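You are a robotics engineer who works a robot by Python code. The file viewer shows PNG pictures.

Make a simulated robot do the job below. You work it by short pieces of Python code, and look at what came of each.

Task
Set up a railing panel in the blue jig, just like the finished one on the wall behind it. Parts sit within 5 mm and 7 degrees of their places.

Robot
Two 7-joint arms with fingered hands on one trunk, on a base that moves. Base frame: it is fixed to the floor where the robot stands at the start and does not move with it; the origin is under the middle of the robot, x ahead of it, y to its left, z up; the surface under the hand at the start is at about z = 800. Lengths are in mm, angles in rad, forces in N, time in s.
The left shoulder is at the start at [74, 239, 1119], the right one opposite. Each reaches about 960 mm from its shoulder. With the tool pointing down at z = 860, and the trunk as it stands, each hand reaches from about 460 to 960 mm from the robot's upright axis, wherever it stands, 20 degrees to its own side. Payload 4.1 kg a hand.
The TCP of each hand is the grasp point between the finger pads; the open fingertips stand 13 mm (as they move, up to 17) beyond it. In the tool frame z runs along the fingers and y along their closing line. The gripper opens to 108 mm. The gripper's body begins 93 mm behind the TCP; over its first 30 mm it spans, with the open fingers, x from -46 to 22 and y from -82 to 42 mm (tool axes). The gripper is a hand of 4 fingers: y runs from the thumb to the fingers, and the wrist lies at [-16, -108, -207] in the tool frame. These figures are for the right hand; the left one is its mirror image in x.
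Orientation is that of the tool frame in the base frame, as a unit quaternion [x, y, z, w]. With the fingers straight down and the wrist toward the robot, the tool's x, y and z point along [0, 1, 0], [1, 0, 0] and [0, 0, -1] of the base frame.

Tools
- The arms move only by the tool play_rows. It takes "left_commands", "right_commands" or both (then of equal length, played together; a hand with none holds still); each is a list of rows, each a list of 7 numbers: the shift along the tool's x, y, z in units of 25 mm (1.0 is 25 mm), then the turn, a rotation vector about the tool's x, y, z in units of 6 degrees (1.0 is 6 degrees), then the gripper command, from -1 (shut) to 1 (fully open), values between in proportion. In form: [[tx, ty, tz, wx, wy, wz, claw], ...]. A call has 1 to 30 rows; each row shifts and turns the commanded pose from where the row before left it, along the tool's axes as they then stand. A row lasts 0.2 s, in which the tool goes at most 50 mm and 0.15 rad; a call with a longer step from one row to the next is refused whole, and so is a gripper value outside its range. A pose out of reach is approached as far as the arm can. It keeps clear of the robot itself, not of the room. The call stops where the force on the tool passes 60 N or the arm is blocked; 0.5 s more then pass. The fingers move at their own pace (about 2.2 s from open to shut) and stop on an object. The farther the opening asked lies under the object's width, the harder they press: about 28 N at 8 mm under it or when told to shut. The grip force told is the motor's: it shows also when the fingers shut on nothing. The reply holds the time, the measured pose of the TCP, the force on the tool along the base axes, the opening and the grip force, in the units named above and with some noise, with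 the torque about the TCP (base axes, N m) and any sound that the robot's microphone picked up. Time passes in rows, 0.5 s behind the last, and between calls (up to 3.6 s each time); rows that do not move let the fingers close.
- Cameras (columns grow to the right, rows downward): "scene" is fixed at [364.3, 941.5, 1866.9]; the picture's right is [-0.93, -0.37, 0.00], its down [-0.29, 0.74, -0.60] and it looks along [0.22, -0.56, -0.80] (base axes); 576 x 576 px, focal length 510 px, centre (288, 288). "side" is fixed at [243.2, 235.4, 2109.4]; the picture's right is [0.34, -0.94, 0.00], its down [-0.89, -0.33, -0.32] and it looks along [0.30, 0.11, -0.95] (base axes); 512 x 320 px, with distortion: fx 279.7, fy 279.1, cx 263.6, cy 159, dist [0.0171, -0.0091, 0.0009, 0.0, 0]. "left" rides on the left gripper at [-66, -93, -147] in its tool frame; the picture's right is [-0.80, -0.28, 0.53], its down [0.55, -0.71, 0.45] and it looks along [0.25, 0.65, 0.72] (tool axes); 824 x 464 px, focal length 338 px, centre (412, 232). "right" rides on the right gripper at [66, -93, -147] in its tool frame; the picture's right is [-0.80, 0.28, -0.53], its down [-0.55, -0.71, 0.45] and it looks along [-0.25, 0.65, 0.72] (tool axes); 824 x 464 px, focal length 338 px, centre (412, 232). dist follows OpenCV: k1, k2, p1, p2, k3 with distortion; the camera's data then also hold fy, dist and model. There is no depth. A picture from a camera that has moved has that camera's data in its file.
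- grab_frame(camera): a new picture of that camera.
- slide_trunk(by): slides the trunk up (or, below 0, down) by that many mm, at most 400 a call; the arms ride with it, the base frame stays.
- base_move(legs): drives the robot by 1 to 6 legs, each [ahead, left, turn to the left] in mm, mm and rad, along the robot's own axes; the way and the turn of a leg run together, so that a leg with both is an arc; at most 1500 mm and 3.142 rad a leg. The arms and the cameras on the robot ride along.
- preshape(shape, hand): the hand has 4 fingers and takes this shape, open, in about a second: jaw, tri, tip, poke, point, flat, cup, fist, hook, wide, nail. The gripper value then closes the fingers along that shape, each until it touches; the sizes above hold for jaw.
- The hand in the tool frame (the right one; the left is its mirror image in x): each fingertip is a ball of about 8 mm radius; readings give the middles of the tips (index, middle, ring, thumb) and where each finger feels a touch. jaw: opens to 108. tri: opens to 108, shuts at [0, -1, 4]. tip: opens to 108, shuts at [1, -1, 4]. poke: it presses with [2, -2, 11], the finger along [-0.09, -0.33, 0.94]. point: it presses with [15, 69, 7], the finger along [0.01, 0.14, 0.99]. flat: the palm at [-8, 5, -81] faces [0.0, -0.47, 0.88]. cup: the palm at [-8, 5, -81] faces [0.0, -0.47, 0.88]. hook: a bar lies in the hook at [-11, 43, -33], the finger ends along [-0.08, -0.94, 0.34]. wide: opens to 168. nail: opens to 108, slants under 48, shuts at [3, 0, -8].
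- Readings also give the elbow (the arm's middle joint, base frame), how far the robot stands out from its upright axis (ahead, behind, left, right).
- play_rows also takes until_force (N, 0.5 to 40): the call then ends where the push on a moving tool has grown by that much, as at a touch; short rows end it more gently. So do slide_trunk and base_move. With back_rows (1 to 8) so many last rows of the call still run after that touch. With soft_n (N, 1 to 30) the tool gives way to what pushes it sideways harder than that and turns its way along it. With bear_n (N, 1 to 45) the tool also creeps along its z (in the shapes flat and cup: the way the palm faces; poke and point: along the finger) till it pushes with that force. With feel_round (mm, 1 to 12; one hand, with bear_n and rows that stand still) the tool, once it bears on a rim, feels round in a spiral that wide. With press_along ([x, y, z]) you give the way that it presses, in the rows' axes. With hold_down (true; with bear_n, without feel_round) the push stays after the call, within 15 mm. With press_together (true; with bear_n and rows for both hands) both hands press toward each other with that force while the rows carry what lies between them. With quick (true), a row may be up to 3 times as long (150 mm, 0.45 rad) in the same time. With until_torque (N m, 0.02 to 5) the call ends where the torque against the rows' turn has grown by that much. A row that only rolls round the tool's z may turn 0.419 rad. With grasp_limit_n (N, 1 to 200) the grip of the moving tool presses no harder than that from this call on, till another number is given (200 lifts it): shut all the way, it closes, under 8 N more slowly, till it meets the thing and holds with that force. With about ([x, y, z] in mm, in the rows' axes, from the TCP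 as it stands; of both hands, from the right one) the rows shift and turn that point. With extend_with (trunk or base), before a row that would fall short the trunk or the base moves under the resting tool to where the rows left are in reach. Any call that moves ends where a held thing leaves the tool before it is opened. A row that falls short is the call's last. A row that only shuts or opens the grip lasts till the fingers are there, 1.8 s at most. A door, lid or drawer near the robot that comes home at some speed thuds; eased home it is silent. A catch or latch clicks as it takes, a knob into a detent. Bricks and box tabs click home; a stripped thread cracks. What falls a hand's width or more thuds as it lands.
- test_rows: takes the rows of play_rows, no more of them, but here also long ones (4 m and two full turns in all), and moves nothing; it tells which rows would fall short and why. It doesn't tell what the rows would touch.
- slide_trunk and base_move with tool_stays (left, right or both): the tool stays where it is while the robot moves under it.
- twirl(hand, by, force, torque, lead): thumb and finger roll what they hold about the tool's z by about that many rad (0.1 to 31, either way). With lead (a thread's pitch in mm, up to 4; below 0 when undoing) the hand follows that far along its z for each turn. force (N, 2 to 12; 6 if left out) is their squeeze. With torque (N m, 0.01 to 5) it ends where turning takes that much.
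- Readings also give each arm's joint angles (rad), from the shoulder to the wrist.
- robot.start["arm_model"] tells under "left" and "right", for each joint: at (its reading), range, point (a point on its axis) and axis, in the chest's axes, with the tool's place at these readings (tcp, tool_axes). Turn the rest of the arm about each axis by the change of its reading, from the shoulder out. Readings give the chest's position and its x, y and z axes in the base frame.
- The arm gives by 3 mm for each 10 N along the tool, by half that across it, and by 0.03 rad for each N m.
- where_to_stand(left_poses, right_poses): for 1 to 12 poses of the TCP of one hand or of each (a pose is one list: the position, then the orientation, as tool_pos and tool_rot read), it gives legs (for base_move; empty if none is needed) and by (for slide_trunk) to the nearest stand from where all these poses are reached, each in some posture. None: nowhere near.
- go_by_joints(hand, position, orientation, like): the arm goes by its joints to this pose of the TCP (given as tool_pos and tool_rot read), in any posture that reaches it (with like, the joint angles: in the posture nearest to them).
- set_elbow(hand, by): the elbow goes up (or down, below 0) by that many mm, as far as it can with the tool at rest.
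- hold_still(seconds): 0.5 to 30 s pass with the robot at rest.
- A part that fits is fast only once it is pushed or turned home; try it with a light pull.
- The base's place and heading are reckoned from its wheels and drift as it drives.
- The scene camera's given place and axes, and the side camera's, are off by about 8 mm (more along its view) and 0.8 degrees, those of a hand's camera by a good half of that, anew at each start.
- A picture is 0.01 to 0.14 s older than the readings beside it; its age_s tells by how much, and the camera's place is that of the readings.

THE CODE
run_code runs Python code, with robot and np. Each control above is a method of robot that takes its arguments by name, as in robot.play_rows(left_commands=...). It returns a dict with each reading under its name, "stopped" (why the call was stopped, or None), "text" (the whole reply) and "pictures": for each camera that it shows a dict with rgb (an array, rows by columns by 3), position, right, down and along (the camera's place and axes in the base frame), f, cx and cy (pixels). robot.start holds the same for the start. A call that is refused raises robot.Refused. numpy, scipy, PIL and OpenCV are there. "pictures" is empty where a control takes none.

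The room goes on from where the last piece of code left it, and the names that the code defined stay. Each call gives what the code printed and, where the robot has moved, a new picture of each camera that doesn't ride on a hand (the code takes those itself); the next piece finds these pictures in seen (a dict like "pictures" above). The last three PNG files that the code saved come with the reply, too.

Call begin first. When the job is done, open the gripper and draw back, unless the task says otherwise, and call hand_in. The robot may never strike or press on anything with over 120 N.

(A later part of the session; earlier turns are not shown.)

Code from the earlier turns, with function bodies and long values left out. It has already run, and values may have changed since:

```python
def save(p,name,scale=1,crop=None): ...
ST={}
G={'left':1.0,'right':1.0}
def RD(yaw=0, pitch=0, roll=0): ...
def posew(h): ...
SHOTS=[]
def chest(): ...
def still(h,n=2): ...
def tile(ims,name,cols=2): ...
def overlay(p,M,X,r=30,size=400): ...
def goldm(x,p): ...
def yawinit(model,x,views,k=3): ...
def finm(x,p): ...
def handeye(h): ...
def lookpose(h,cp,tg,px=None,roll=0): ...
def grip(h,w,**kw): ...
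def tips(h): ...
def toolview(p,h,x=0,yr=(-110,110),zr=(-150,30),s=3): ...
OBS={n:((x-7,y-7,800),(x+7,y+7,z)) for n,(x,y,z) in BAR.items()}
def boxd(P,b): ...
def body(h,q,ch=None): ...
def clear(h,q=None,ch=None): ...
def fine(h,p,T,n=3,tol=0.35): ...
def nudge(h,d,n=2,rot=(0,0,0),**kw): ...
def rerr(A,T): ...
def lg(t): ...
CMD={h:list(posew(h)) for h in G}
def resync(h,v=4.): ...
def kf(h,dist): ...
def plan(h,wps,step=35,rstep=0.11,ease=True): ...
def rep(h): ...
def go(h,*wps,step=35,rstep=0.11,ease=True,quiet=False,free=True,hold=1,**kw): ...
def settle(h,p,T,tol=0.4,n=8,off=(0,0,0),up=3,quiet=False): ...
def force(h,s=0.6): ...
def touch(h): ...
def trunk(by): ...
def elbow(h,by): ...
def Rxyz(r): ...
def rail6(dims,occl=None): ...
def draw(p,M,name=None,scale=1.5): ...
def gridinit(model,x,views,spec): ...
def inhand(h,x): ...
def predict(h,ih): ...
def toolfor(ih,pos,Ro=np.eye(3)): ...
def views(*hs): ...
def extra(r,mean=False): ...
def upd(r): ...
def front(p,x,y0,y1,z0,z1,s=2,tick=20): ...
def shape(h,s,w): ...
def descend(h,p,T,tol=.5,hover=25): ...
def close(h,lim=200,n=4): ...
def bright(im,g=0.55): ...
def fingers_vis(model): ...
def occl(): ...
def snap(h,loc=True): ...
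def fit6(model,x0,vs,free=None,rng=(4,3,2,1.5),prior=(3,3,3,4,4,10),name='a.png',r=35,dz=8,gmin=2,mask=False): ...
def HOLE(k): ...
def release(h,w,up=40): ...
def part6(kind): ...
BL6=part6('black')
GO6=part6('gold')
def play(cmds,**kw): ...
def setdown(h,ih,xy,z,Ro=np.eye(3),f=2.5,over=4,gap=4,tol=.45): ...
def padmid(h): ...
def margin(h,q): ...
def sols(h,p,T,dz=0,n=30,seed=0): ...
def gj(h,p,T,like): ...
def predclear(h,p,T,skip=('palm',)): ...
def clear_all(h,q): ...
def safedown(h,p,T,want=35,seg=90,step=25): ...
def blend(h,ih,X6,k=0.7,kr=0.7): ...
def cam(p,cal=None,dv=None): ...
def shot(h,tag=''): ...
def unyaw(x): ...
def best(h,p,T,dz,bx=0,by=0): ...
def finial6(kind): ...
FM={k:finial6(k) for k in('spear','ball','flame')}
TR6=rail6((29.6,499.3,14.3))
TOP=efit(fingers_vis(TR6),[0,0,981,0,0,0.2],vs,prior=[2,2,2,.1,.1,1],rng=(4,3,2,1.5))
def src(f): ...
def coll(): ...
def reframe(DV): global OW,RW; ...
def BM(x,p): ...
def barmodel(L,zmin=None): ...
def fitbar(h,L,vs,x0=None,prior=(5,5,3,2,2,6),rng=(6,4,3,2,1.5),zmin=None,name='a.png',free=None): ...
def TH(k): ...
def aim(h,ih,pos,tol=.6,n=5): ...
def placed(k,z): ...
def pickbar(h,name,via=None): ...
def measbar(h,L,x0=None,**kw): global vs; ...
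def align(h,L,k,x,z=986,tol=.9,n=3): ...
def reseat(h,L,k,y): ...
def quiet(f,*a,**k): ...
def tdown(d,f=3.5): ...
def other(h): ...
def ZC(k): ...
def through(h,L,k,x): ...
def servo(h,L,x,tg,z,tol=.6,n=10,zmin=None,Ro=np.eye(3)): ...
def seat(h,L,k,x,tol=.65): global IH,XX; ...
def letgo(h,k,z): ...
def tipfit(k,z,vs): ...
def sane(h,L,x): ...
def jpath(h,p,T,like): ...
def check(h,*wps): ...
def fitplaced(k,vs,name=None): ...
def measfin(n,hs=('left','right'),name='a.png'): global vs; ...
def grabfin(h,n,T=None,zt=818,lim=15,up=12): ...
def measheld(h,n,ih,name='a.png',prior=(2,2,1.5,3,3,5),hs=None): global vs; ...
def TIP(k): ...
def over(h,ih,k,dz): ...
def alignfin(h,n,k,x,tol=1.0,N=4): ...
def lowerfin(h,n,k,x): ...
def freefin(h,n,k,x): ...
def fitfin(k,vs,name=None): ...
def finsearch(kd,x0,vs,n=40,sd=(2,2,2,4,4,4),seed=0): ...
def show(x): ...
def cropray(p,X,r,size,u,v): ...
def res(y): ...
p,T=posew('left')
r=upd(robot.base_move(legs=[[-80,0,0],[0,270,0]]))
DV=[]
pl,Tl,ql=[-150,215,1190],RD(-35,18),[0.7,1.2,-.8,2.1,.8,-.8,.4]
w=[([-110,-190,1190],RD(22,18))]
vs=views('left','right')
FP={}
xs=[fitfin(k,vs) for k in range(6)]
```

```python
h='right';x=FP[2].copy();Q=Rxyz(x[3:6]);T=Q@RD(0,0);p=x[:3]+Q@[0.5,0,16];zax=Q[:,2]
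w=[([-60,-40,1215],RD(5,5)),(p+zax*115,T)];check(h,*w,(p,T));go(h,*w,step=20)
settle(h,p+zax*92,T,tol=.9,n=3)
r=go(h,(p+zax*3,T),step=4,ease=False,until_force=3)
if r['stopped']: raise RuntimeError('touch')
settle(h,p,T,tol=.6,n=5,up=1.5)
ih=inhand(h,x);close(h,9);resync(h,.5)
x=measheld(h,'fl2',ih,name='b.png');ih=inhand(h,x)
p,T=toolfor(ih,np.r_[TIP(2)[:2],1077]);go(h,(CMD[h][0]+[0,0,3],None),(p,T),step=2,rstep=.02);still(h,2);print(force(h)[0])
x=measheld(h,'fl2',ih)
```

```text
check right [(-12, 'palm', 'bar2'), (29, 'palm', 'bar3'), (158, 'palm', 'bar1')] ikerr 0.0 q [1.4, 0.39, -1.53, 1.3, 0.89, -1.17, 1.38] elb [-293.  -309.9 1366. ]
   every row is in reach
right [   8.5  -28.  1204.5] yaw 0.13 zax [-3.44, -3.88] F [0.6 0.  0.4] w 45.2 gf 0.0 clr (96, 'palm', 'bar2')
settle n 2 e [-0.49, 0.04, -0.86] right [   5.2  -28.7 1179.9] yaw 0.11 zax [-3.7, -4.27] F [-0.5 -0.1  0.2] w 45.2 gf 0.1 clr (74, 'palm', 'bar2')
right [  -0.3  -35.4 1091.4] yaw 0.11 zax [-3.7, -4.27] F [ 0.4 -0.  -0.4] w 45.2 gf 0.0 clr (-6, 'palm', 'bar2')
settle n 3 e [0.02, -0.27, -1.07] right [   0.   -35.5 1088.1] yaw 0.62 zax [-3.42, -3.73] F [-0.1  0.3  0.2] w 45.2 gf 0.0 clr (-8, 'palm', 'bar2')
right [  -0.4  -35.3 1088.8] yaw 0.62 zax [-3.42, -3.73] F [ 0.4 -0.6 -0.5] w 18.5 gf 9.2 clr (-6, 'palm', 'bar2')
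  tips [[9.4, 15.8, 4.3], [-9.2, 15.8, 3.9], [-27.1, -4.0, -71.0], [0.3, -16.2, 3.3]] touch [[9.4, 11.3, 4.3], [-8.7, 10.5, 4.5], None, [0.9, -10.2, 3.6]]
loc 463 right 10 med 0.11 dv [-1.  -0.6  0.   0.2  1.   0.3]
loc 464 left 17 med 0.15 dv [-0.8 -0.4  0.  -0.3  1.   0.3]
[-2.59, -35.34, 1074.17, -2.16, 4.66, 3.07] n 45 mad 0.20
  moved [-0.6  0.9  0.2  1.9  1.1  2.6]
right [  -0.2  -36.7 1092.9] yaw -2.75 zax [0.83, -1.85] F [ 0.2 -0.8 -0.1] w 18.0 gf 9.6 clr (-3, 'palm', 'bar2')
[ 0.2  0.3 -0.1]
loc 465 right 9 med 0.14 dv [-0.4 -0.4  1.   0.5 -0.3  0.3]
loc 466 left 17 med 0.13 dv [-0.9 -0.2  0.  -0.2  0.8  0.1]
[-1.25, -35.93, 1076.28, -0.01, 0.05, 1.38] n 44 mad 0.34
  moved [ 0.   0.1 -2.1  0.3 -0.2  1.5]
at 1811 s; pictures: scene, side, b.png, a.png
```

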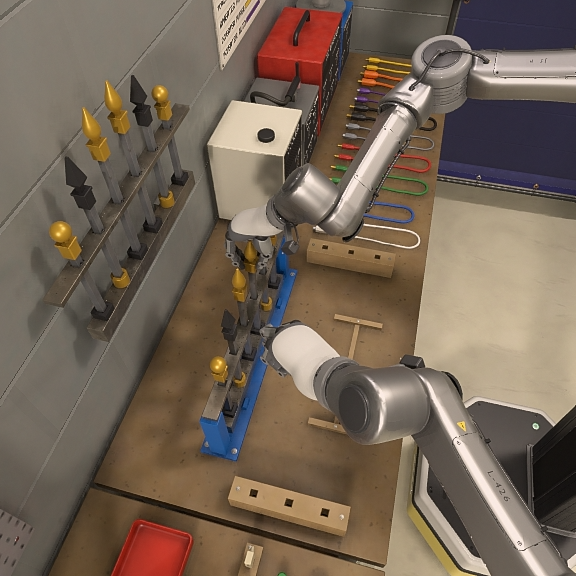

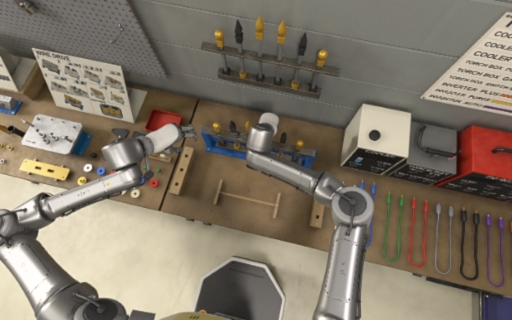

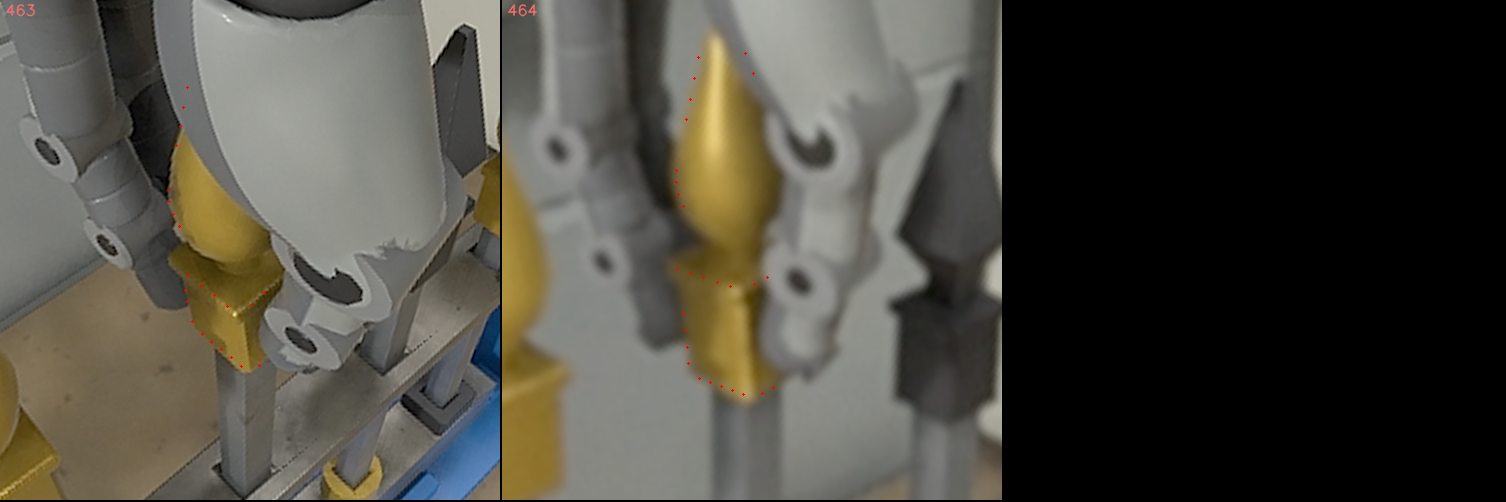

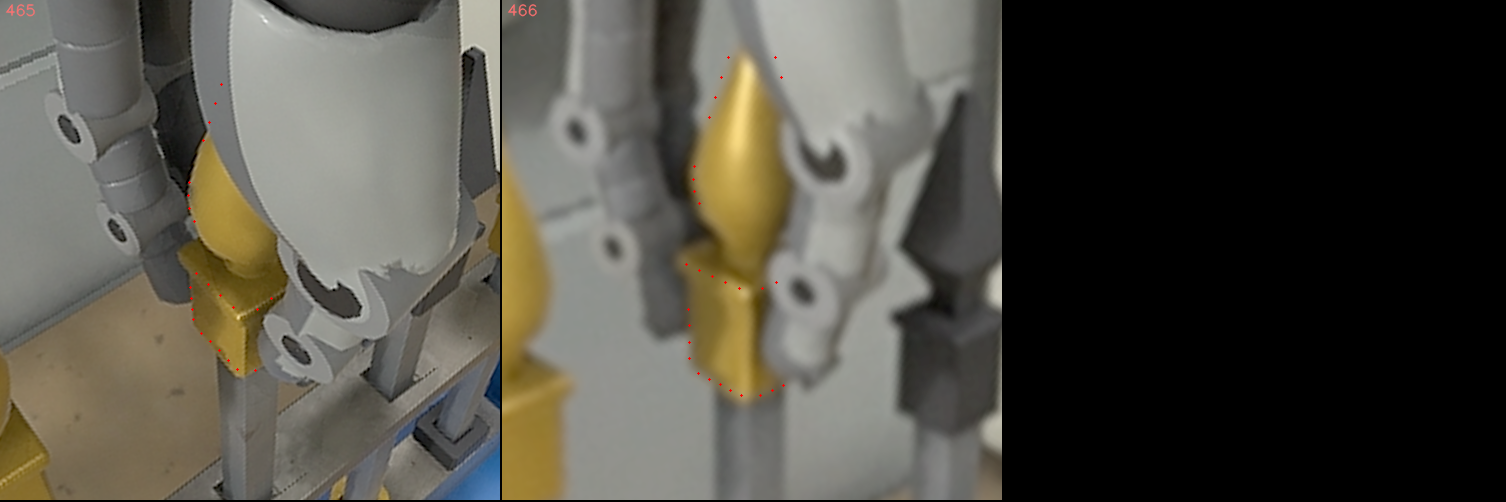

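```python
ih=inhand('right',x);r=tdown(8,2.5);print(predict('right',ih),force('right')[0])
x[2]=1073;freefin('right','fl2',2,x)
w=[([-100,-120,1215],RD(12,8)),([-110,-190,1190],RD(22,18))];check('right',*w);go('right',*w)
vs=views('left','right');FP={};xs=[fitfin(k,vs) for k in range(6)]
tile([bright(overlay(p,FM[['ball','spear','flame'][min(k,5-k)]](xs[k],p),xs[k][:3]+[0,0,30],60,260),.7) for p in vs for k in range(5,-1,-1)],'a.png',6)
```

```text
>> stopped: the force on the tool changed by as much as was asked; the commanded pose is now the measured one
[  -0.8  -35.  1070.7   -0.     0.     1.1] [0.2 0.1 1.1]
trunk [-918.0, 22.0] None
right [  -2.   -35.3 1190.9] yaw -2.75 zax [0.99, -1.87] F [0.8 0.  0.1] w 45.2 gf 0.0 clr (86, 'palm', 'bar2')
check right [(103, 'palm', 'bar2'), (131, 'palm', 'bar3'), (154, 'palm', 'bar1')] ikerr 0.0 q [1.16, 1.12, -1.43, 2.15, 0.33, -0.89, 1.42] elb [-410.  -568.9 1396.3]
   every row is in reach
right [-109.5 -190.9 1190.9] yaw 22.25 zax [16.42, 6.78] F [-0.8  0.7  0.2] w 45.2 gf 0.0 clr (185, 'palm', 'bar1')
loc 467 left 17 med 0.16 dv [ 0.1  0.9  0.5  0.8 -0.5  0.9]
loc 468 right 10 med 0.11 dv [-0.7  0.4  0.8  0.5  0.4  1.3]
0 ball [   0.7 -176.5 1001.4   -1.3   -1.    -7.6]
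1 spear [  -1.  -106.3 1037.5   -0.1    1.    -0.7]
2 flame [  -0.4  -35.9 1072.1   -0.7    0.2   -3.9]
3 flame [  -0.6   33.8 1072.2   -0.3   -0.7   -1.2]
4 spear [  -0.5  104.3 1037.3    0.1    0.9   -0.8]
5 ball [  -0.5  174.7 1002.     0.2   -0.3   -1.4]
at 1823 s; pictures: scene, side, a.png
```

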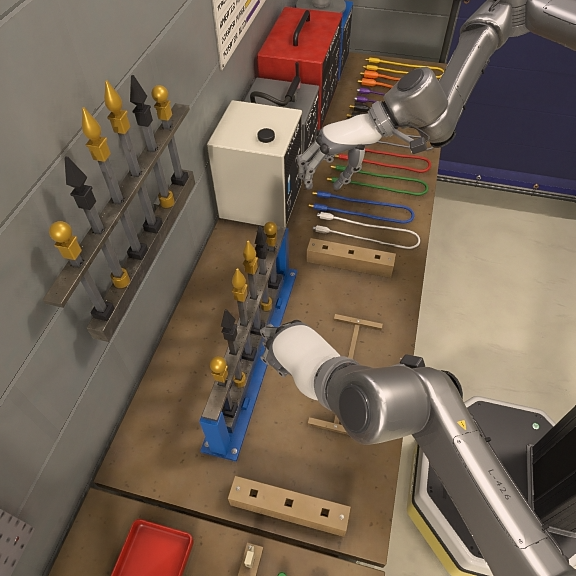

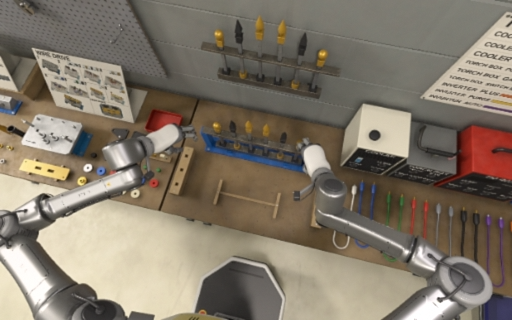

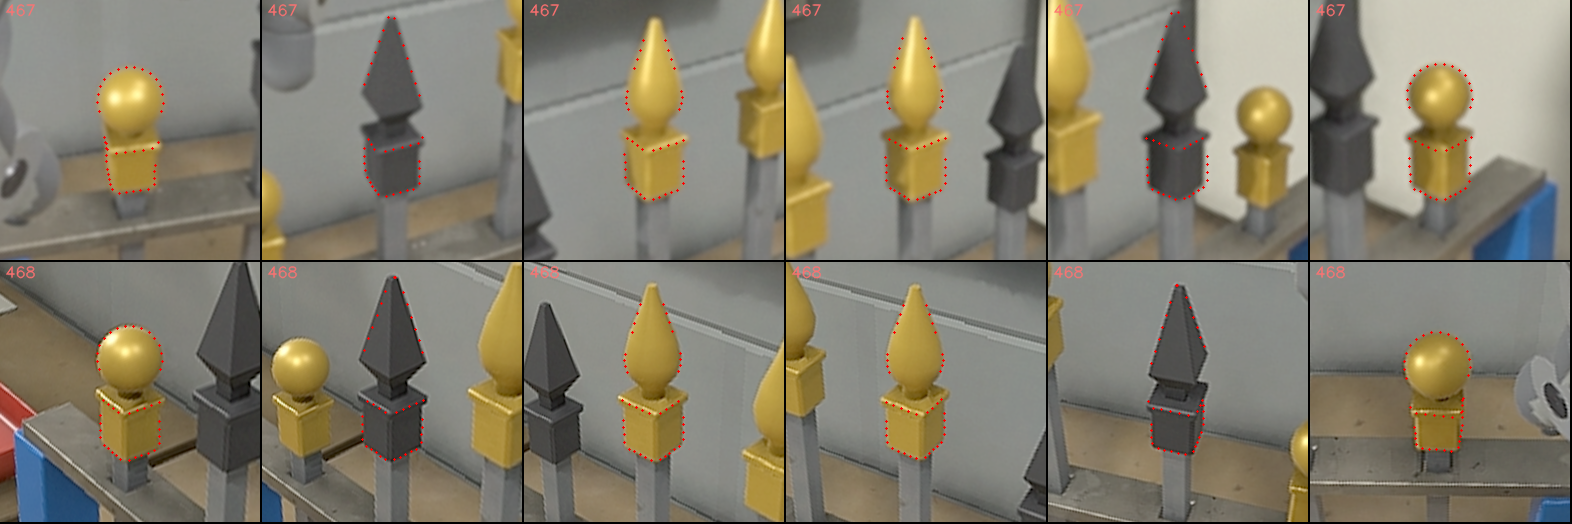

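```python
V=list(vs)
w=[([-130,-270,1090],RD(20,12))];check('right',*w);go('right',*w)
w=[([-130,270,1090],RD(-20,5))];check('left',*w);go('left',*w)
V+=views('left','right')
w=[([-140,-120,1060],RD(-5,20))];check('right',*w);go('right',*w)
w=[([-140,150,1060],RD(5,15))];check('left',*w);go('left',*w)
V+=views('left','right')
FP={};xs=[fitfin(k,V[2:]) for k in range(6)]
for k in range(6): fitplaced(k,V[2:])
def colm(k):
    m0=GO6 if k in(1,4) else BL6
    def m(x,p):
        M=m0(x,p).copy();C=cam(p)[0];P=M[:,:3]
        for kk in range(6):
            d=P[:,:2]-C[:2];n=np.linalg.norm(d,axis=1);t=((HOLE(kk)[:2]-C[:2])*d).sum(1)/n**2
            M[(t<1)&(np.linalg.norm(C[:2]+d*t[:,None]-HOLE(kk)[:2],axis=1)<9.5),6]=0
        return M
    return m
for k in range(6):
    c=quiet(fit6,colm(k),np.r_[HOLE(k)[:2],847.2,0,0,0],V[2:],rng=(3,2,1.5),name=None,mask=True);print('collar',k,c-np.r_[HOLE(k)[:2],0,0,0,0])
print('top',quiet(fit6,TR6,TOP,V[2:],name=None,rng=(2,1.5,1.5),mask=True))
save(V[-1],'a.png',1.5);save(V[-2],'b.png',1.5)
```

```text
check right [(161, 'palm', 'bar0'), (172, 'palm', 'bar1'), (175, 'palm', 'cooler')] ikerr 0.0 q [0.96, 1.19, -1.45, 2.06, 0.24, -0.74, 1.39] elb [-455.2 -600.9 1363.4]
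   every row is in reach
right [-128.6 -269.1 1086.9] yaw 20.15 zax [11.5, 4.18] F [ 0.6 -0.1 -0.2] w 45.2 gf 0.0 clr (165, 'palm', 'bar0')
check left [(154, 'palm', 'bar5'), (169, 'palm', 'bar4')] ikerr 0.0 q [0.53, 1.16, -0.77, 1.99, 0.77, -0.87, 0.65] elb [-531.5  511.5 1295.5]
   every row is in reach
left [-130.1  269.5 1090.4] yaw -19.84 zax [4.66, -1.4] F [ 0.1 -0.   0.1] w 44.3 gf 0.1 clr (159, 'palm', 'bar5')
loc 469 left 14 med 0.16 dv [ 0.2  0.2  1.2 -1.3 -0.8 -1.3]
loc 470 right 19 med 0.12 dv [-0.9  0.5  0.  -0.5  0.6  1.2]
check right [(119, 'palm', 'bar1'), (134, 'palm', 'bar2'), (137, 'palm', 'bar0')] ikerr 0.0 q [0.87, 0.63, -1.41, 1.96, -0.05, -1.53, 1.71] elb [-388.5 -450.1 1228.5]
   every row is in reach
right [-138.5 -118.5 1061.6] yaw -5.05 zax [19.46, -1.99] F [-0.2 -0.1  0.7] w 45.2 gf 0.0 clr (121, 'palm', 'bar1')
check left [(52, 'cam', 'rightcam'), (109, 'cam', 'rightwrist'), (125, 'palm', 'bar4'), (139, 'palm', 'bar5')] ikerr 0.0 q [0.46, 0.72, -0.84, 2.06, -0.01, -1.36, 1.2] elb [-507.7  406.9 1156. ]
   every row is in reach
left [-140.5  149.1 1060.3] yaw 5.19 zax [15.03, 0.92] F [ 1. -0.  0.] w 44.3 gf 0.0 clr (52, 'cam', 'rightcam')
loc 471 left 10 med 0.17 dv [ 0.6 -0.2  1.  -0.7 -1.3  0.4]
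loc 472 right 19 med 0.11 dv [-0.7 -0.3  0.5  0.   0.5  0.3]
0 ball [   3.4 -174.4  999.8   -0.4    0.7   -2.3]
1 spear [  -0.5 -105.7 1037.8   -0.1   -0.1    1.5]
2 flame [  -0.6  -35.1 1072.5    0.1    0.4   -3.1]
3 flame [  -1.4   33.8 1072.5   -0.4    0.2   -1.4]
4 spear [  -1.1  103.8 1037.7   -0.2    1.1   -0.3]
5 ball [  -0.6  174.3 1002.2    0.1    0.    -1.9]
0 [  -0.6 -174.9  817.1    0.2    0.2   -1.8] top [   0.2 -175.8 1028.4]
1 [  -0.1 -105.2  814.9    0.1   -0.2    0.5] top [  -0.9 -105.6 1061.1]
2 [  0.1 -35.4 817.1   0.1  -0.2  -0.7] top [  -0.7  -35.7 1098.1]
3 [ -0.2  34.7 815.9   0.1  -0.2  -0.5] top [  -1.    34.2 1096.9]
4 [  0.1 104.2 814.9  -0.   -0.2  -1.5] top [  -0.6  104.3 1061.1]
5 [ -0.5 173.7 812.9  -0.2  -0.1   0.5] top [  -0.7  174.4 1024.2]
collar 0 [  0.4  -0.4 846.8  -0.8  -2.    1.2]
collar 1 [ -0.6  -0.6 846.9  -0.    0.1  -6.3]
collar 2 [  0.5  -0.  847.1   0.1  -3.8   0.2]
collar 3 [  0.2  -0.3 847.   -1.3  -3.4  -1.5]
collar 4 [  0.1  -0.6 846.9  -0.6  -0.5  -0.2]
collar 5 [  1.1  -0.9 847.1  -0.8  -3.4  -2.2]
top [  0.1   0.2 980.6   0.2  -2.    0.3]
at 1830 s; pictures: scene, side, a.png, b.png
```

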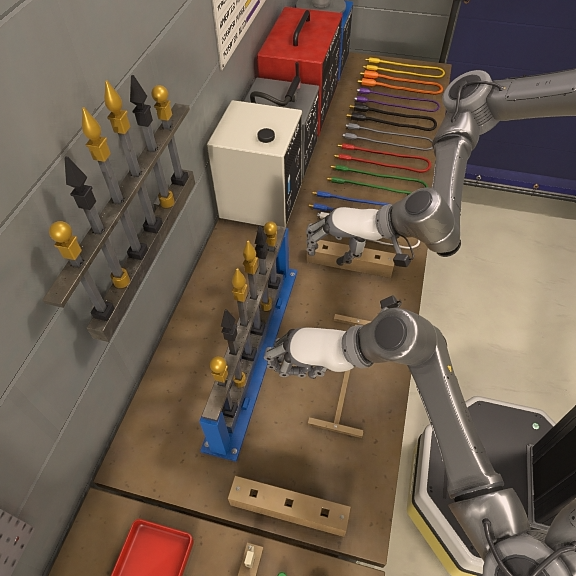

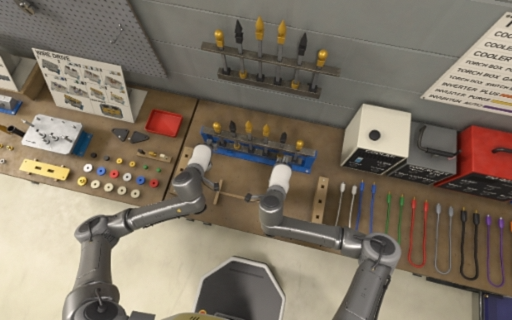

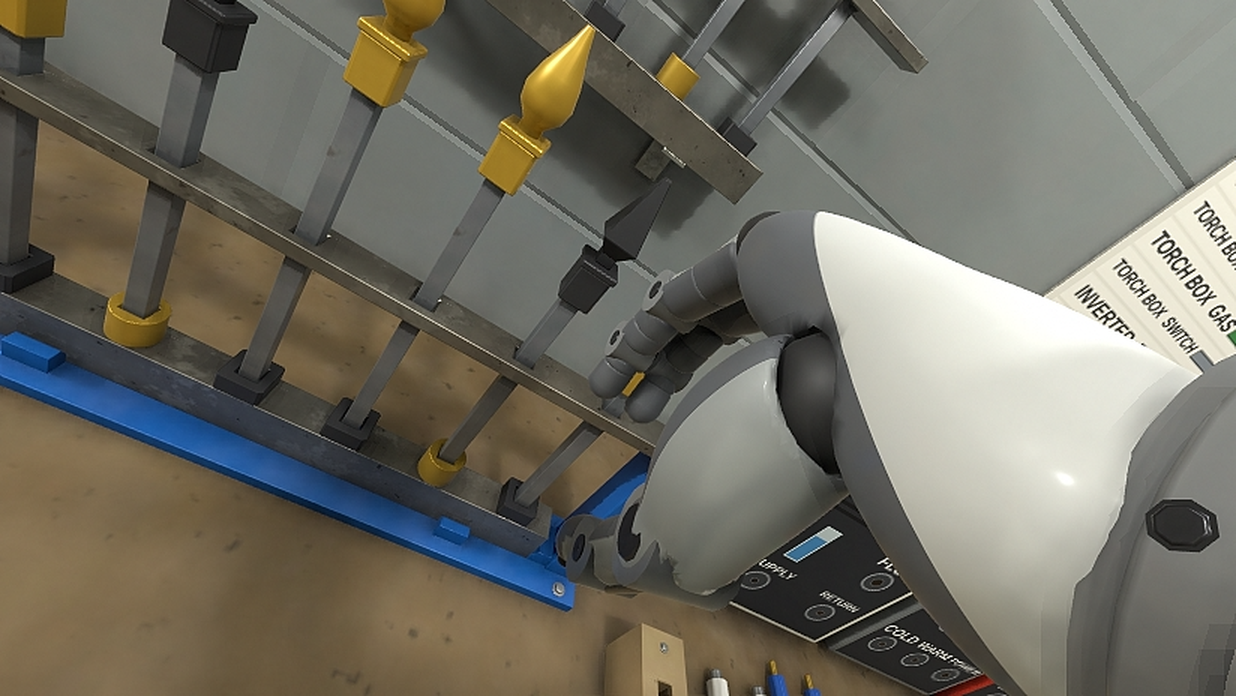

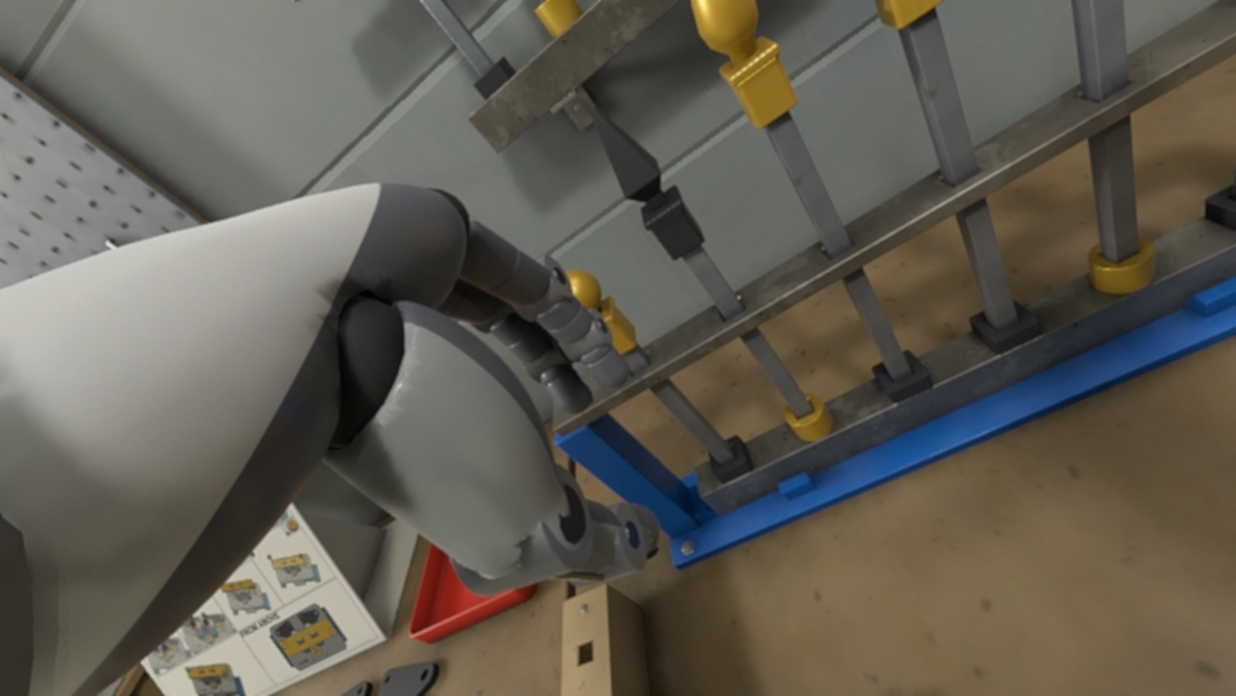

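```python
w=[([-150,230,1120],RD(-10,10))];check('left',*w);go('left',*w)
pR=lookpose('right',np.array([-130,-300,1200.]),[0,-175,1020],(270,230));check('right',([-130,-260,1120],RD(10,10)),pR);go('right',([-130,-260,1120],RD(10,10)),pR)
v=views('right');FP.pop(0);fitfin(0,v+[SHOTS[454],SHOTS[410]],'b.png');fitfin(2,v+[SHOTS[470],SHOTS[471],SHOTS[472]])
pR=lookpose('right',np.array([-330,-60,1260.]),[90,0,1130],(215,130))
w=[([-150,-230,1160],RD(10,20)),pR];check('right',*w)
```

```text
check left [(94, 'cam', 'rightcam'), (131, 'palm', 'bar4')] ikerr 0.0 q [0.46, 1.08, -0.69, 2.18, 0.49, -1.11, 0.95] elb [-535.   499.5 1254.5]
   every row is in reach
left [-149.7  231.5 1120.5] yaw -10.14 zax [9.59, -1.94] F [-0.1 -0.3 -0.7] w 44.3 gf 0.0 clr (174, 'cam', 'rightcam')
look yaw,pitch [37.3 15.7] tcp [   9.7 -273.8 1078.6]
check right [(64, 'palm', 'cooler'), (95, 'wrist', 'cooler'), (122, 'palm', 'bar1'), (123, 'palm', 'bar0')] ikerr 0.0 q [1.21, 1.01, -1.64, 1.52, 0.84, -0.16, 0.75] elb [-383.3 -537.8 1381.9]
   every row is in reach
right [  12.2 -274.1 1078. ] yaw 37.12 zax [12.13, 9.46] F [ 0.2 -0.6  0.7] w 45.2 gf 0.0 clr (63, 'palm', 'cooler')
loc 473 right 18 med 0.20 dv [-0.   1.5  0.8  0.7 -0.6  2.3]
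0 ball [   0.3 -175.2 1001.9    0.    -0.4   -2.1]
2 flame [  -0.8  -35.2 1072.5   -0.1    0.6   -3.1]
look yaw,pitch [-11.3  34.5] tcp [-186.2 -153.7 1186. ]
check right [(111, 'palm', 'cooler'), (125, 'palm', 'bar0'), (154, 'palm', 'bar1'), (185, 'cam', 'leftcam')] ikerr 0.0 q [0.83, 0.62, -1.28, 2.26, -0.31, -1.92, 1.55] elb [-394.2 -453.8 1208.4]
   every row is in reach
at 1835 s; pictures: scene, side, b.png
```

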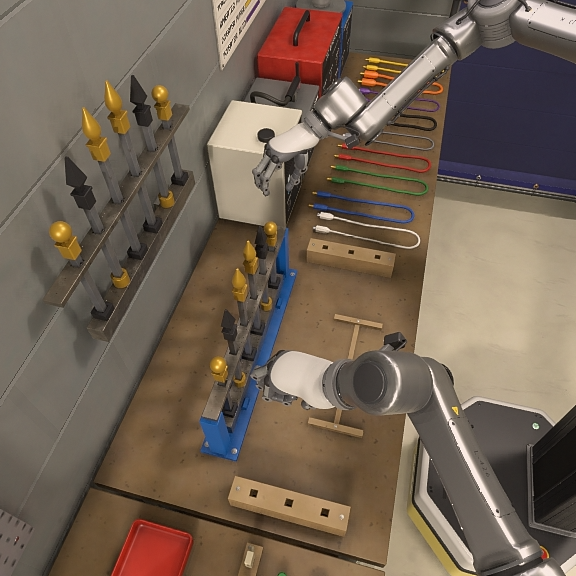

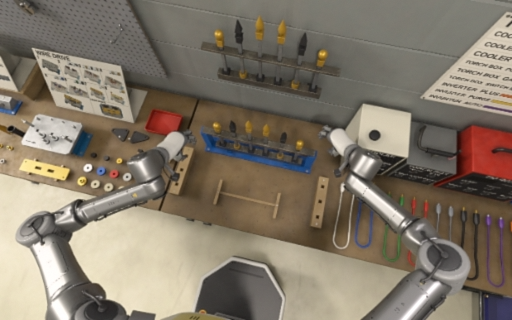

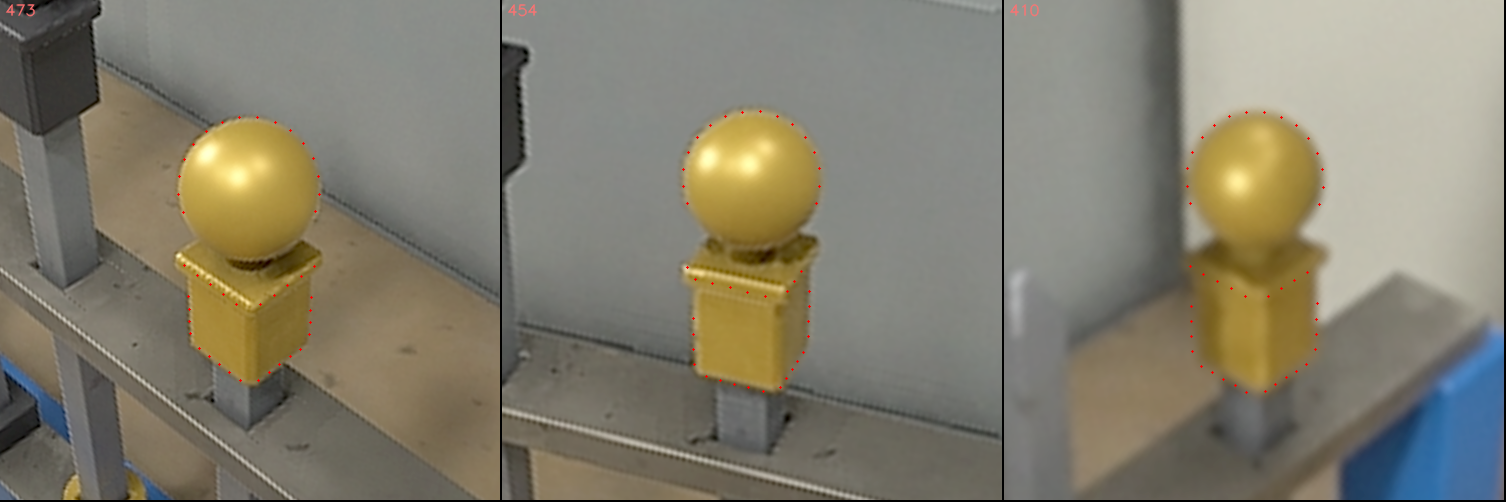

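```python
w=[([-70,-280,1120],RD(22,15)),([-150,-230,1160],RD(10,20)),([-215,-170,1170],RD(-8,30))];check('right',*w);go('right',*w)
v=views('right','side','scene');p=v[0];save(p,'b.png',1.5)
tile([front(p,0,-270,270,800,1180,1.3,40),front(p,192,-270,270,1096,1476,1.3,40)],'a.png',2)
```

```text
check right [(105, 'palm', 'cooler'), (133, 'palm', 'bar0'), (180, 'palm', 'bar1'), (216, 'cam', 'leftcam')] ikerr 0.0 q [0.81, 0.72, -1.33, 2.38, -0.24, -1.9, 1.6] elb [-406.9 -486.4 1219.5]
   every row is in reach
right [-215.8 -171.  1170.1] yaw -8.07 zax [28.54, -3.85] F [0.  0.4 0.2] w 45.2 gf 0.1 clr (222, 'cam', 'leftcam')
loc 474 right 16 med 0.13 dv [-0.4  0.8  0.4  1.3 -1.   0.4]
at 1839 s; pictures: scene, side, b.png, a.png
```

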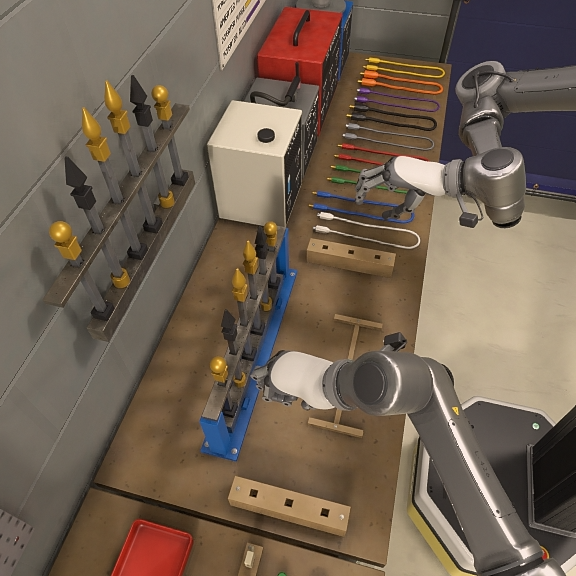

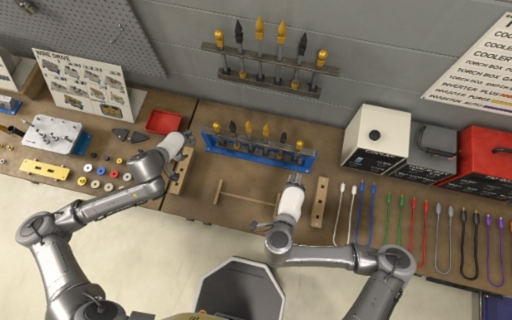

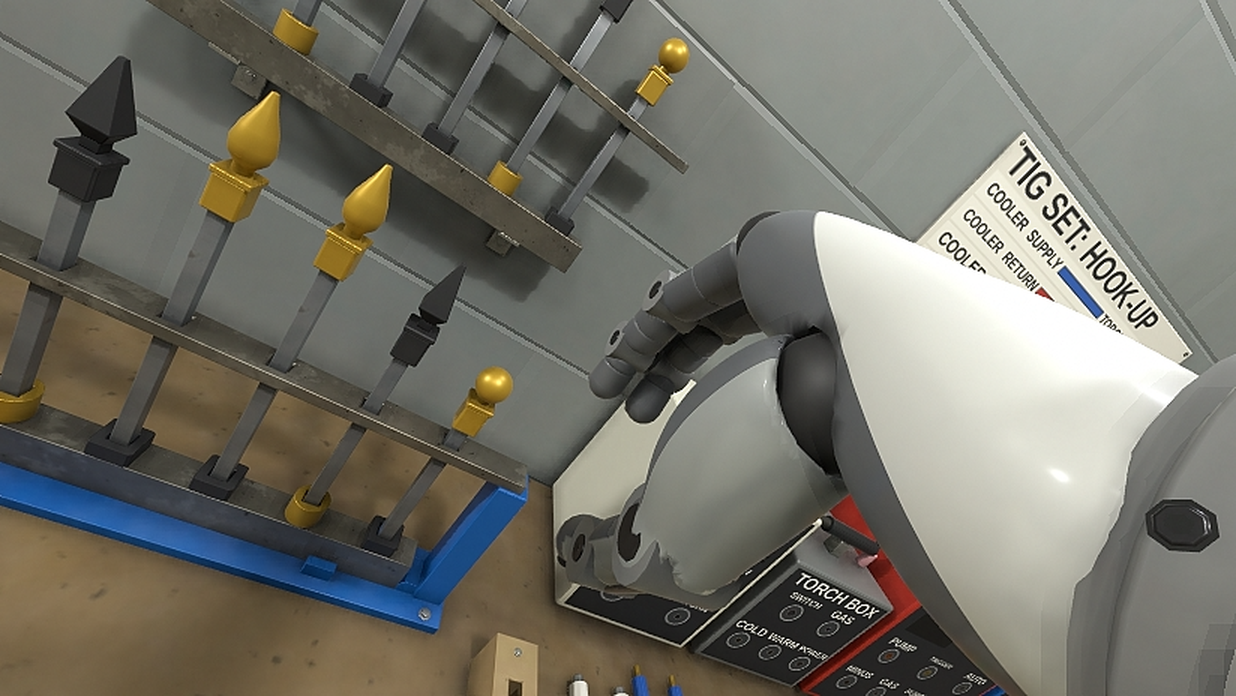

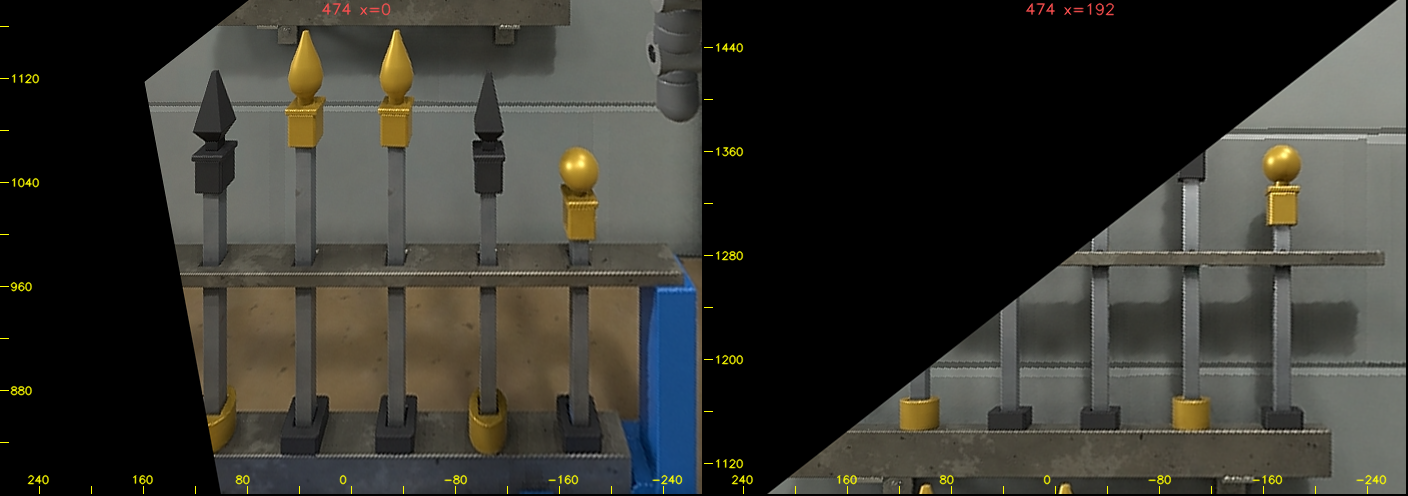

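```python
r=upd(robot.base_move(legs=[[-120,0,0]]));extra(r);print(r['stopped'])
for h in G: resync(h);G[h]=1.
play({h:[[0,0,0,0,0,0,1.]]*10 for h in G})
force('right',5.)
for h in G: rep(h)
v=views('scene','side','left','right');save(v[0],'a.png',3,(20,60,440,540));save(v[2],'b.png',1.3);save(v[3],'c.png',1.3)
```

```text
None
left [-271.   226.2 1120.6] yaw -10.15 zax [9.46, -1.76] F [ 0.6 -0.3  0.4] w 105.2 gf 0.0 clr (223, 'cam', 'rightcam')
right [-340.5 -174.5 1170.7] yaw -8.02 zax [28.52, -4.0] F [-1.   0.5  0.7] w 105.8 gf 0.2 clr (223, 'cam', 'leftcam')
loc 479 left 36 med 0.28 dv [-1.1  1.1 -0.3  0.8  0.3  1.4]
loc 480 right 28 med 0.14 dv [ 0.2  0.5  0.1 -0.3 -0.1  1.8]
at 1849 s; pictures: scene, side, a.png, b.png, c.png
```

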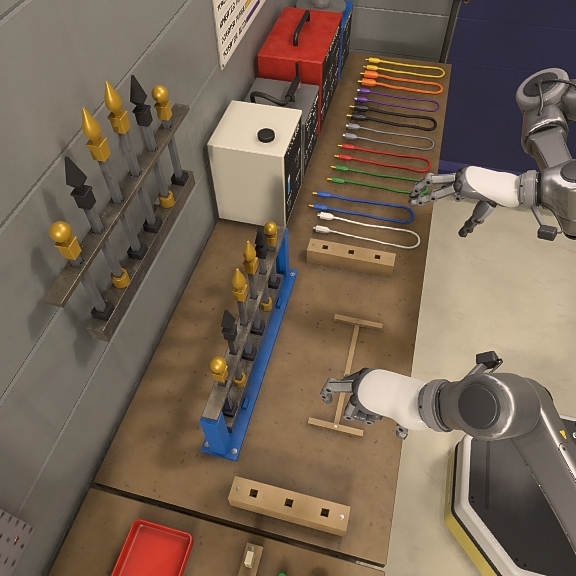

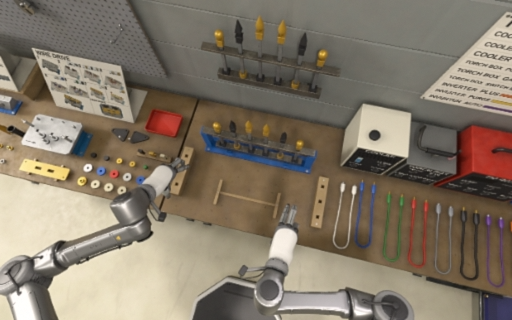

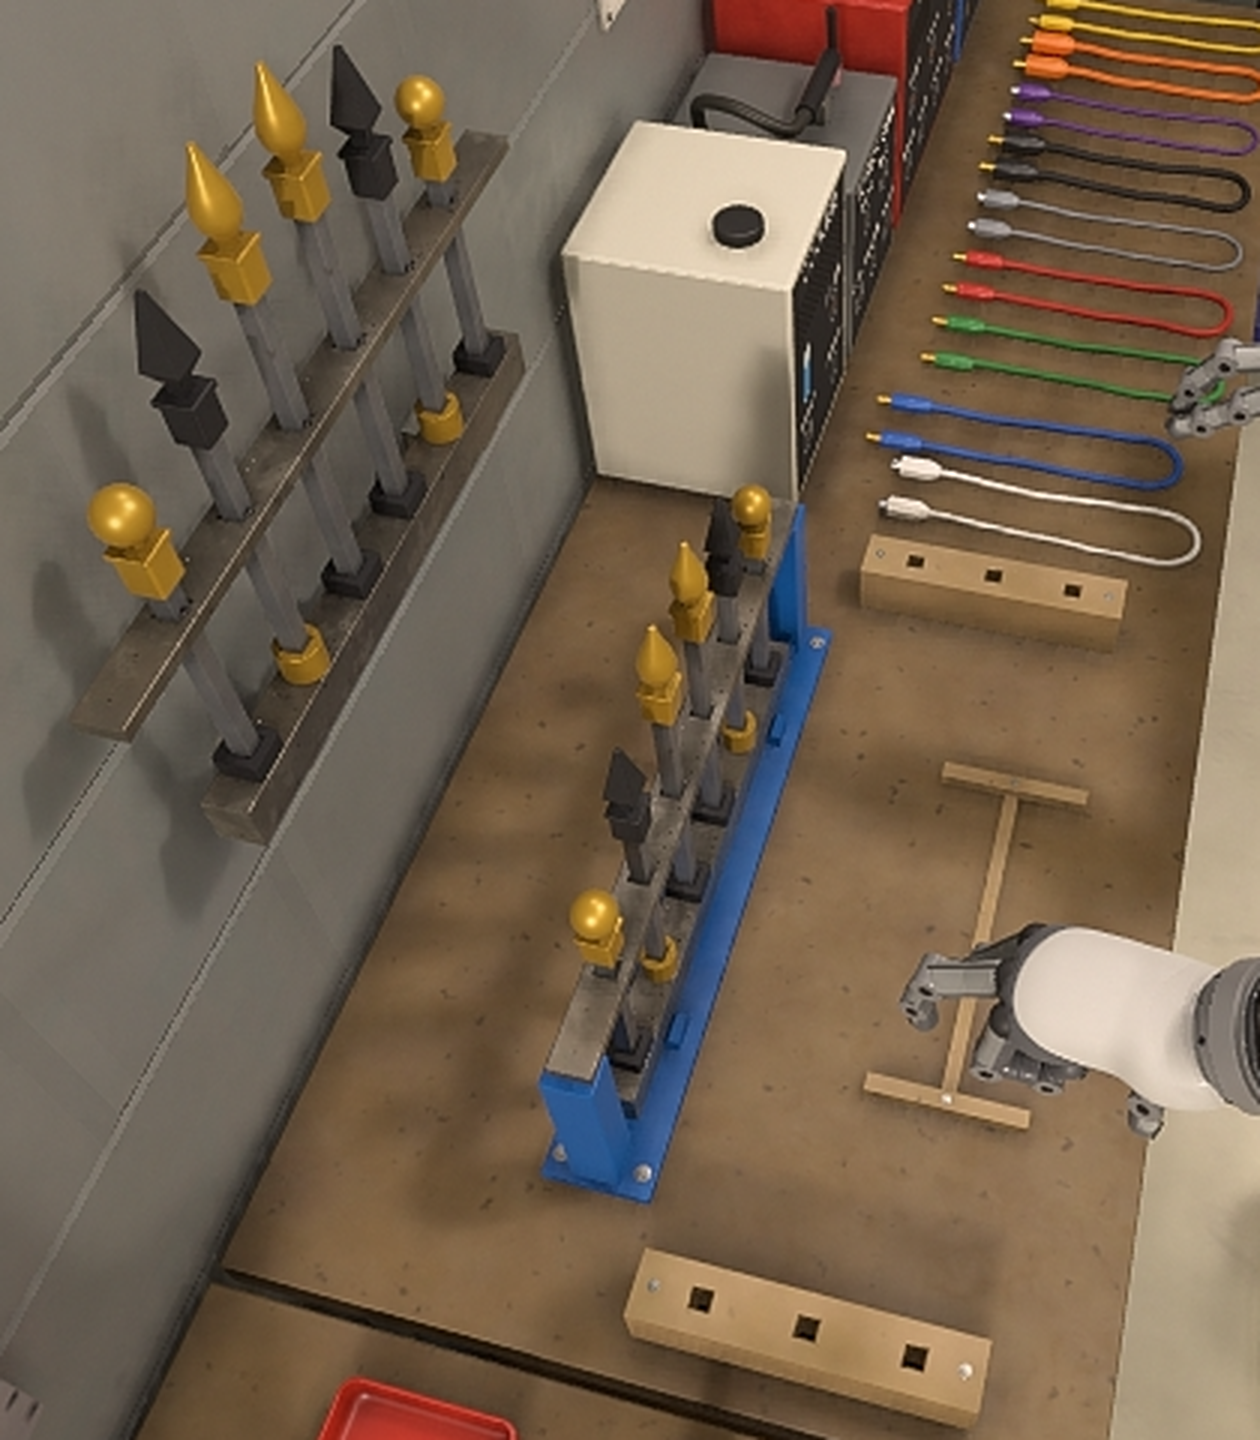

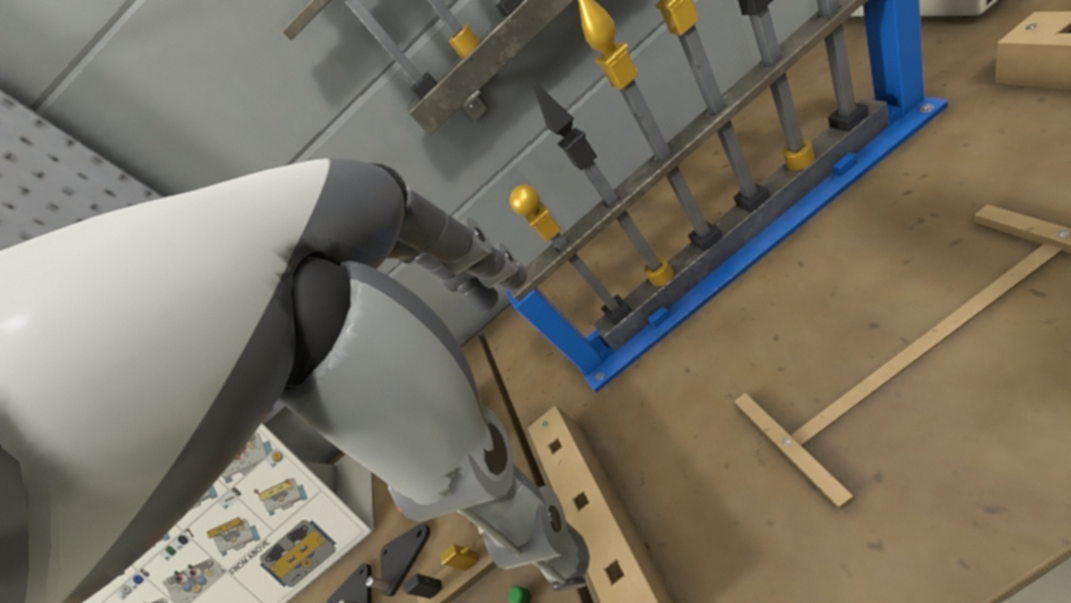

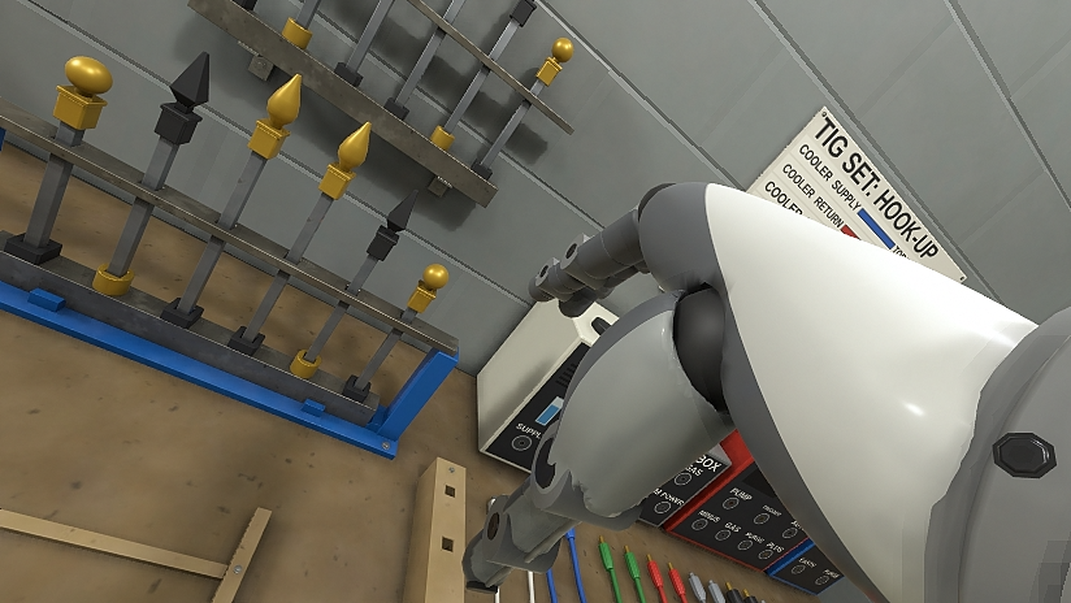

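Request:
hand_in()

```text
Handed in.
```

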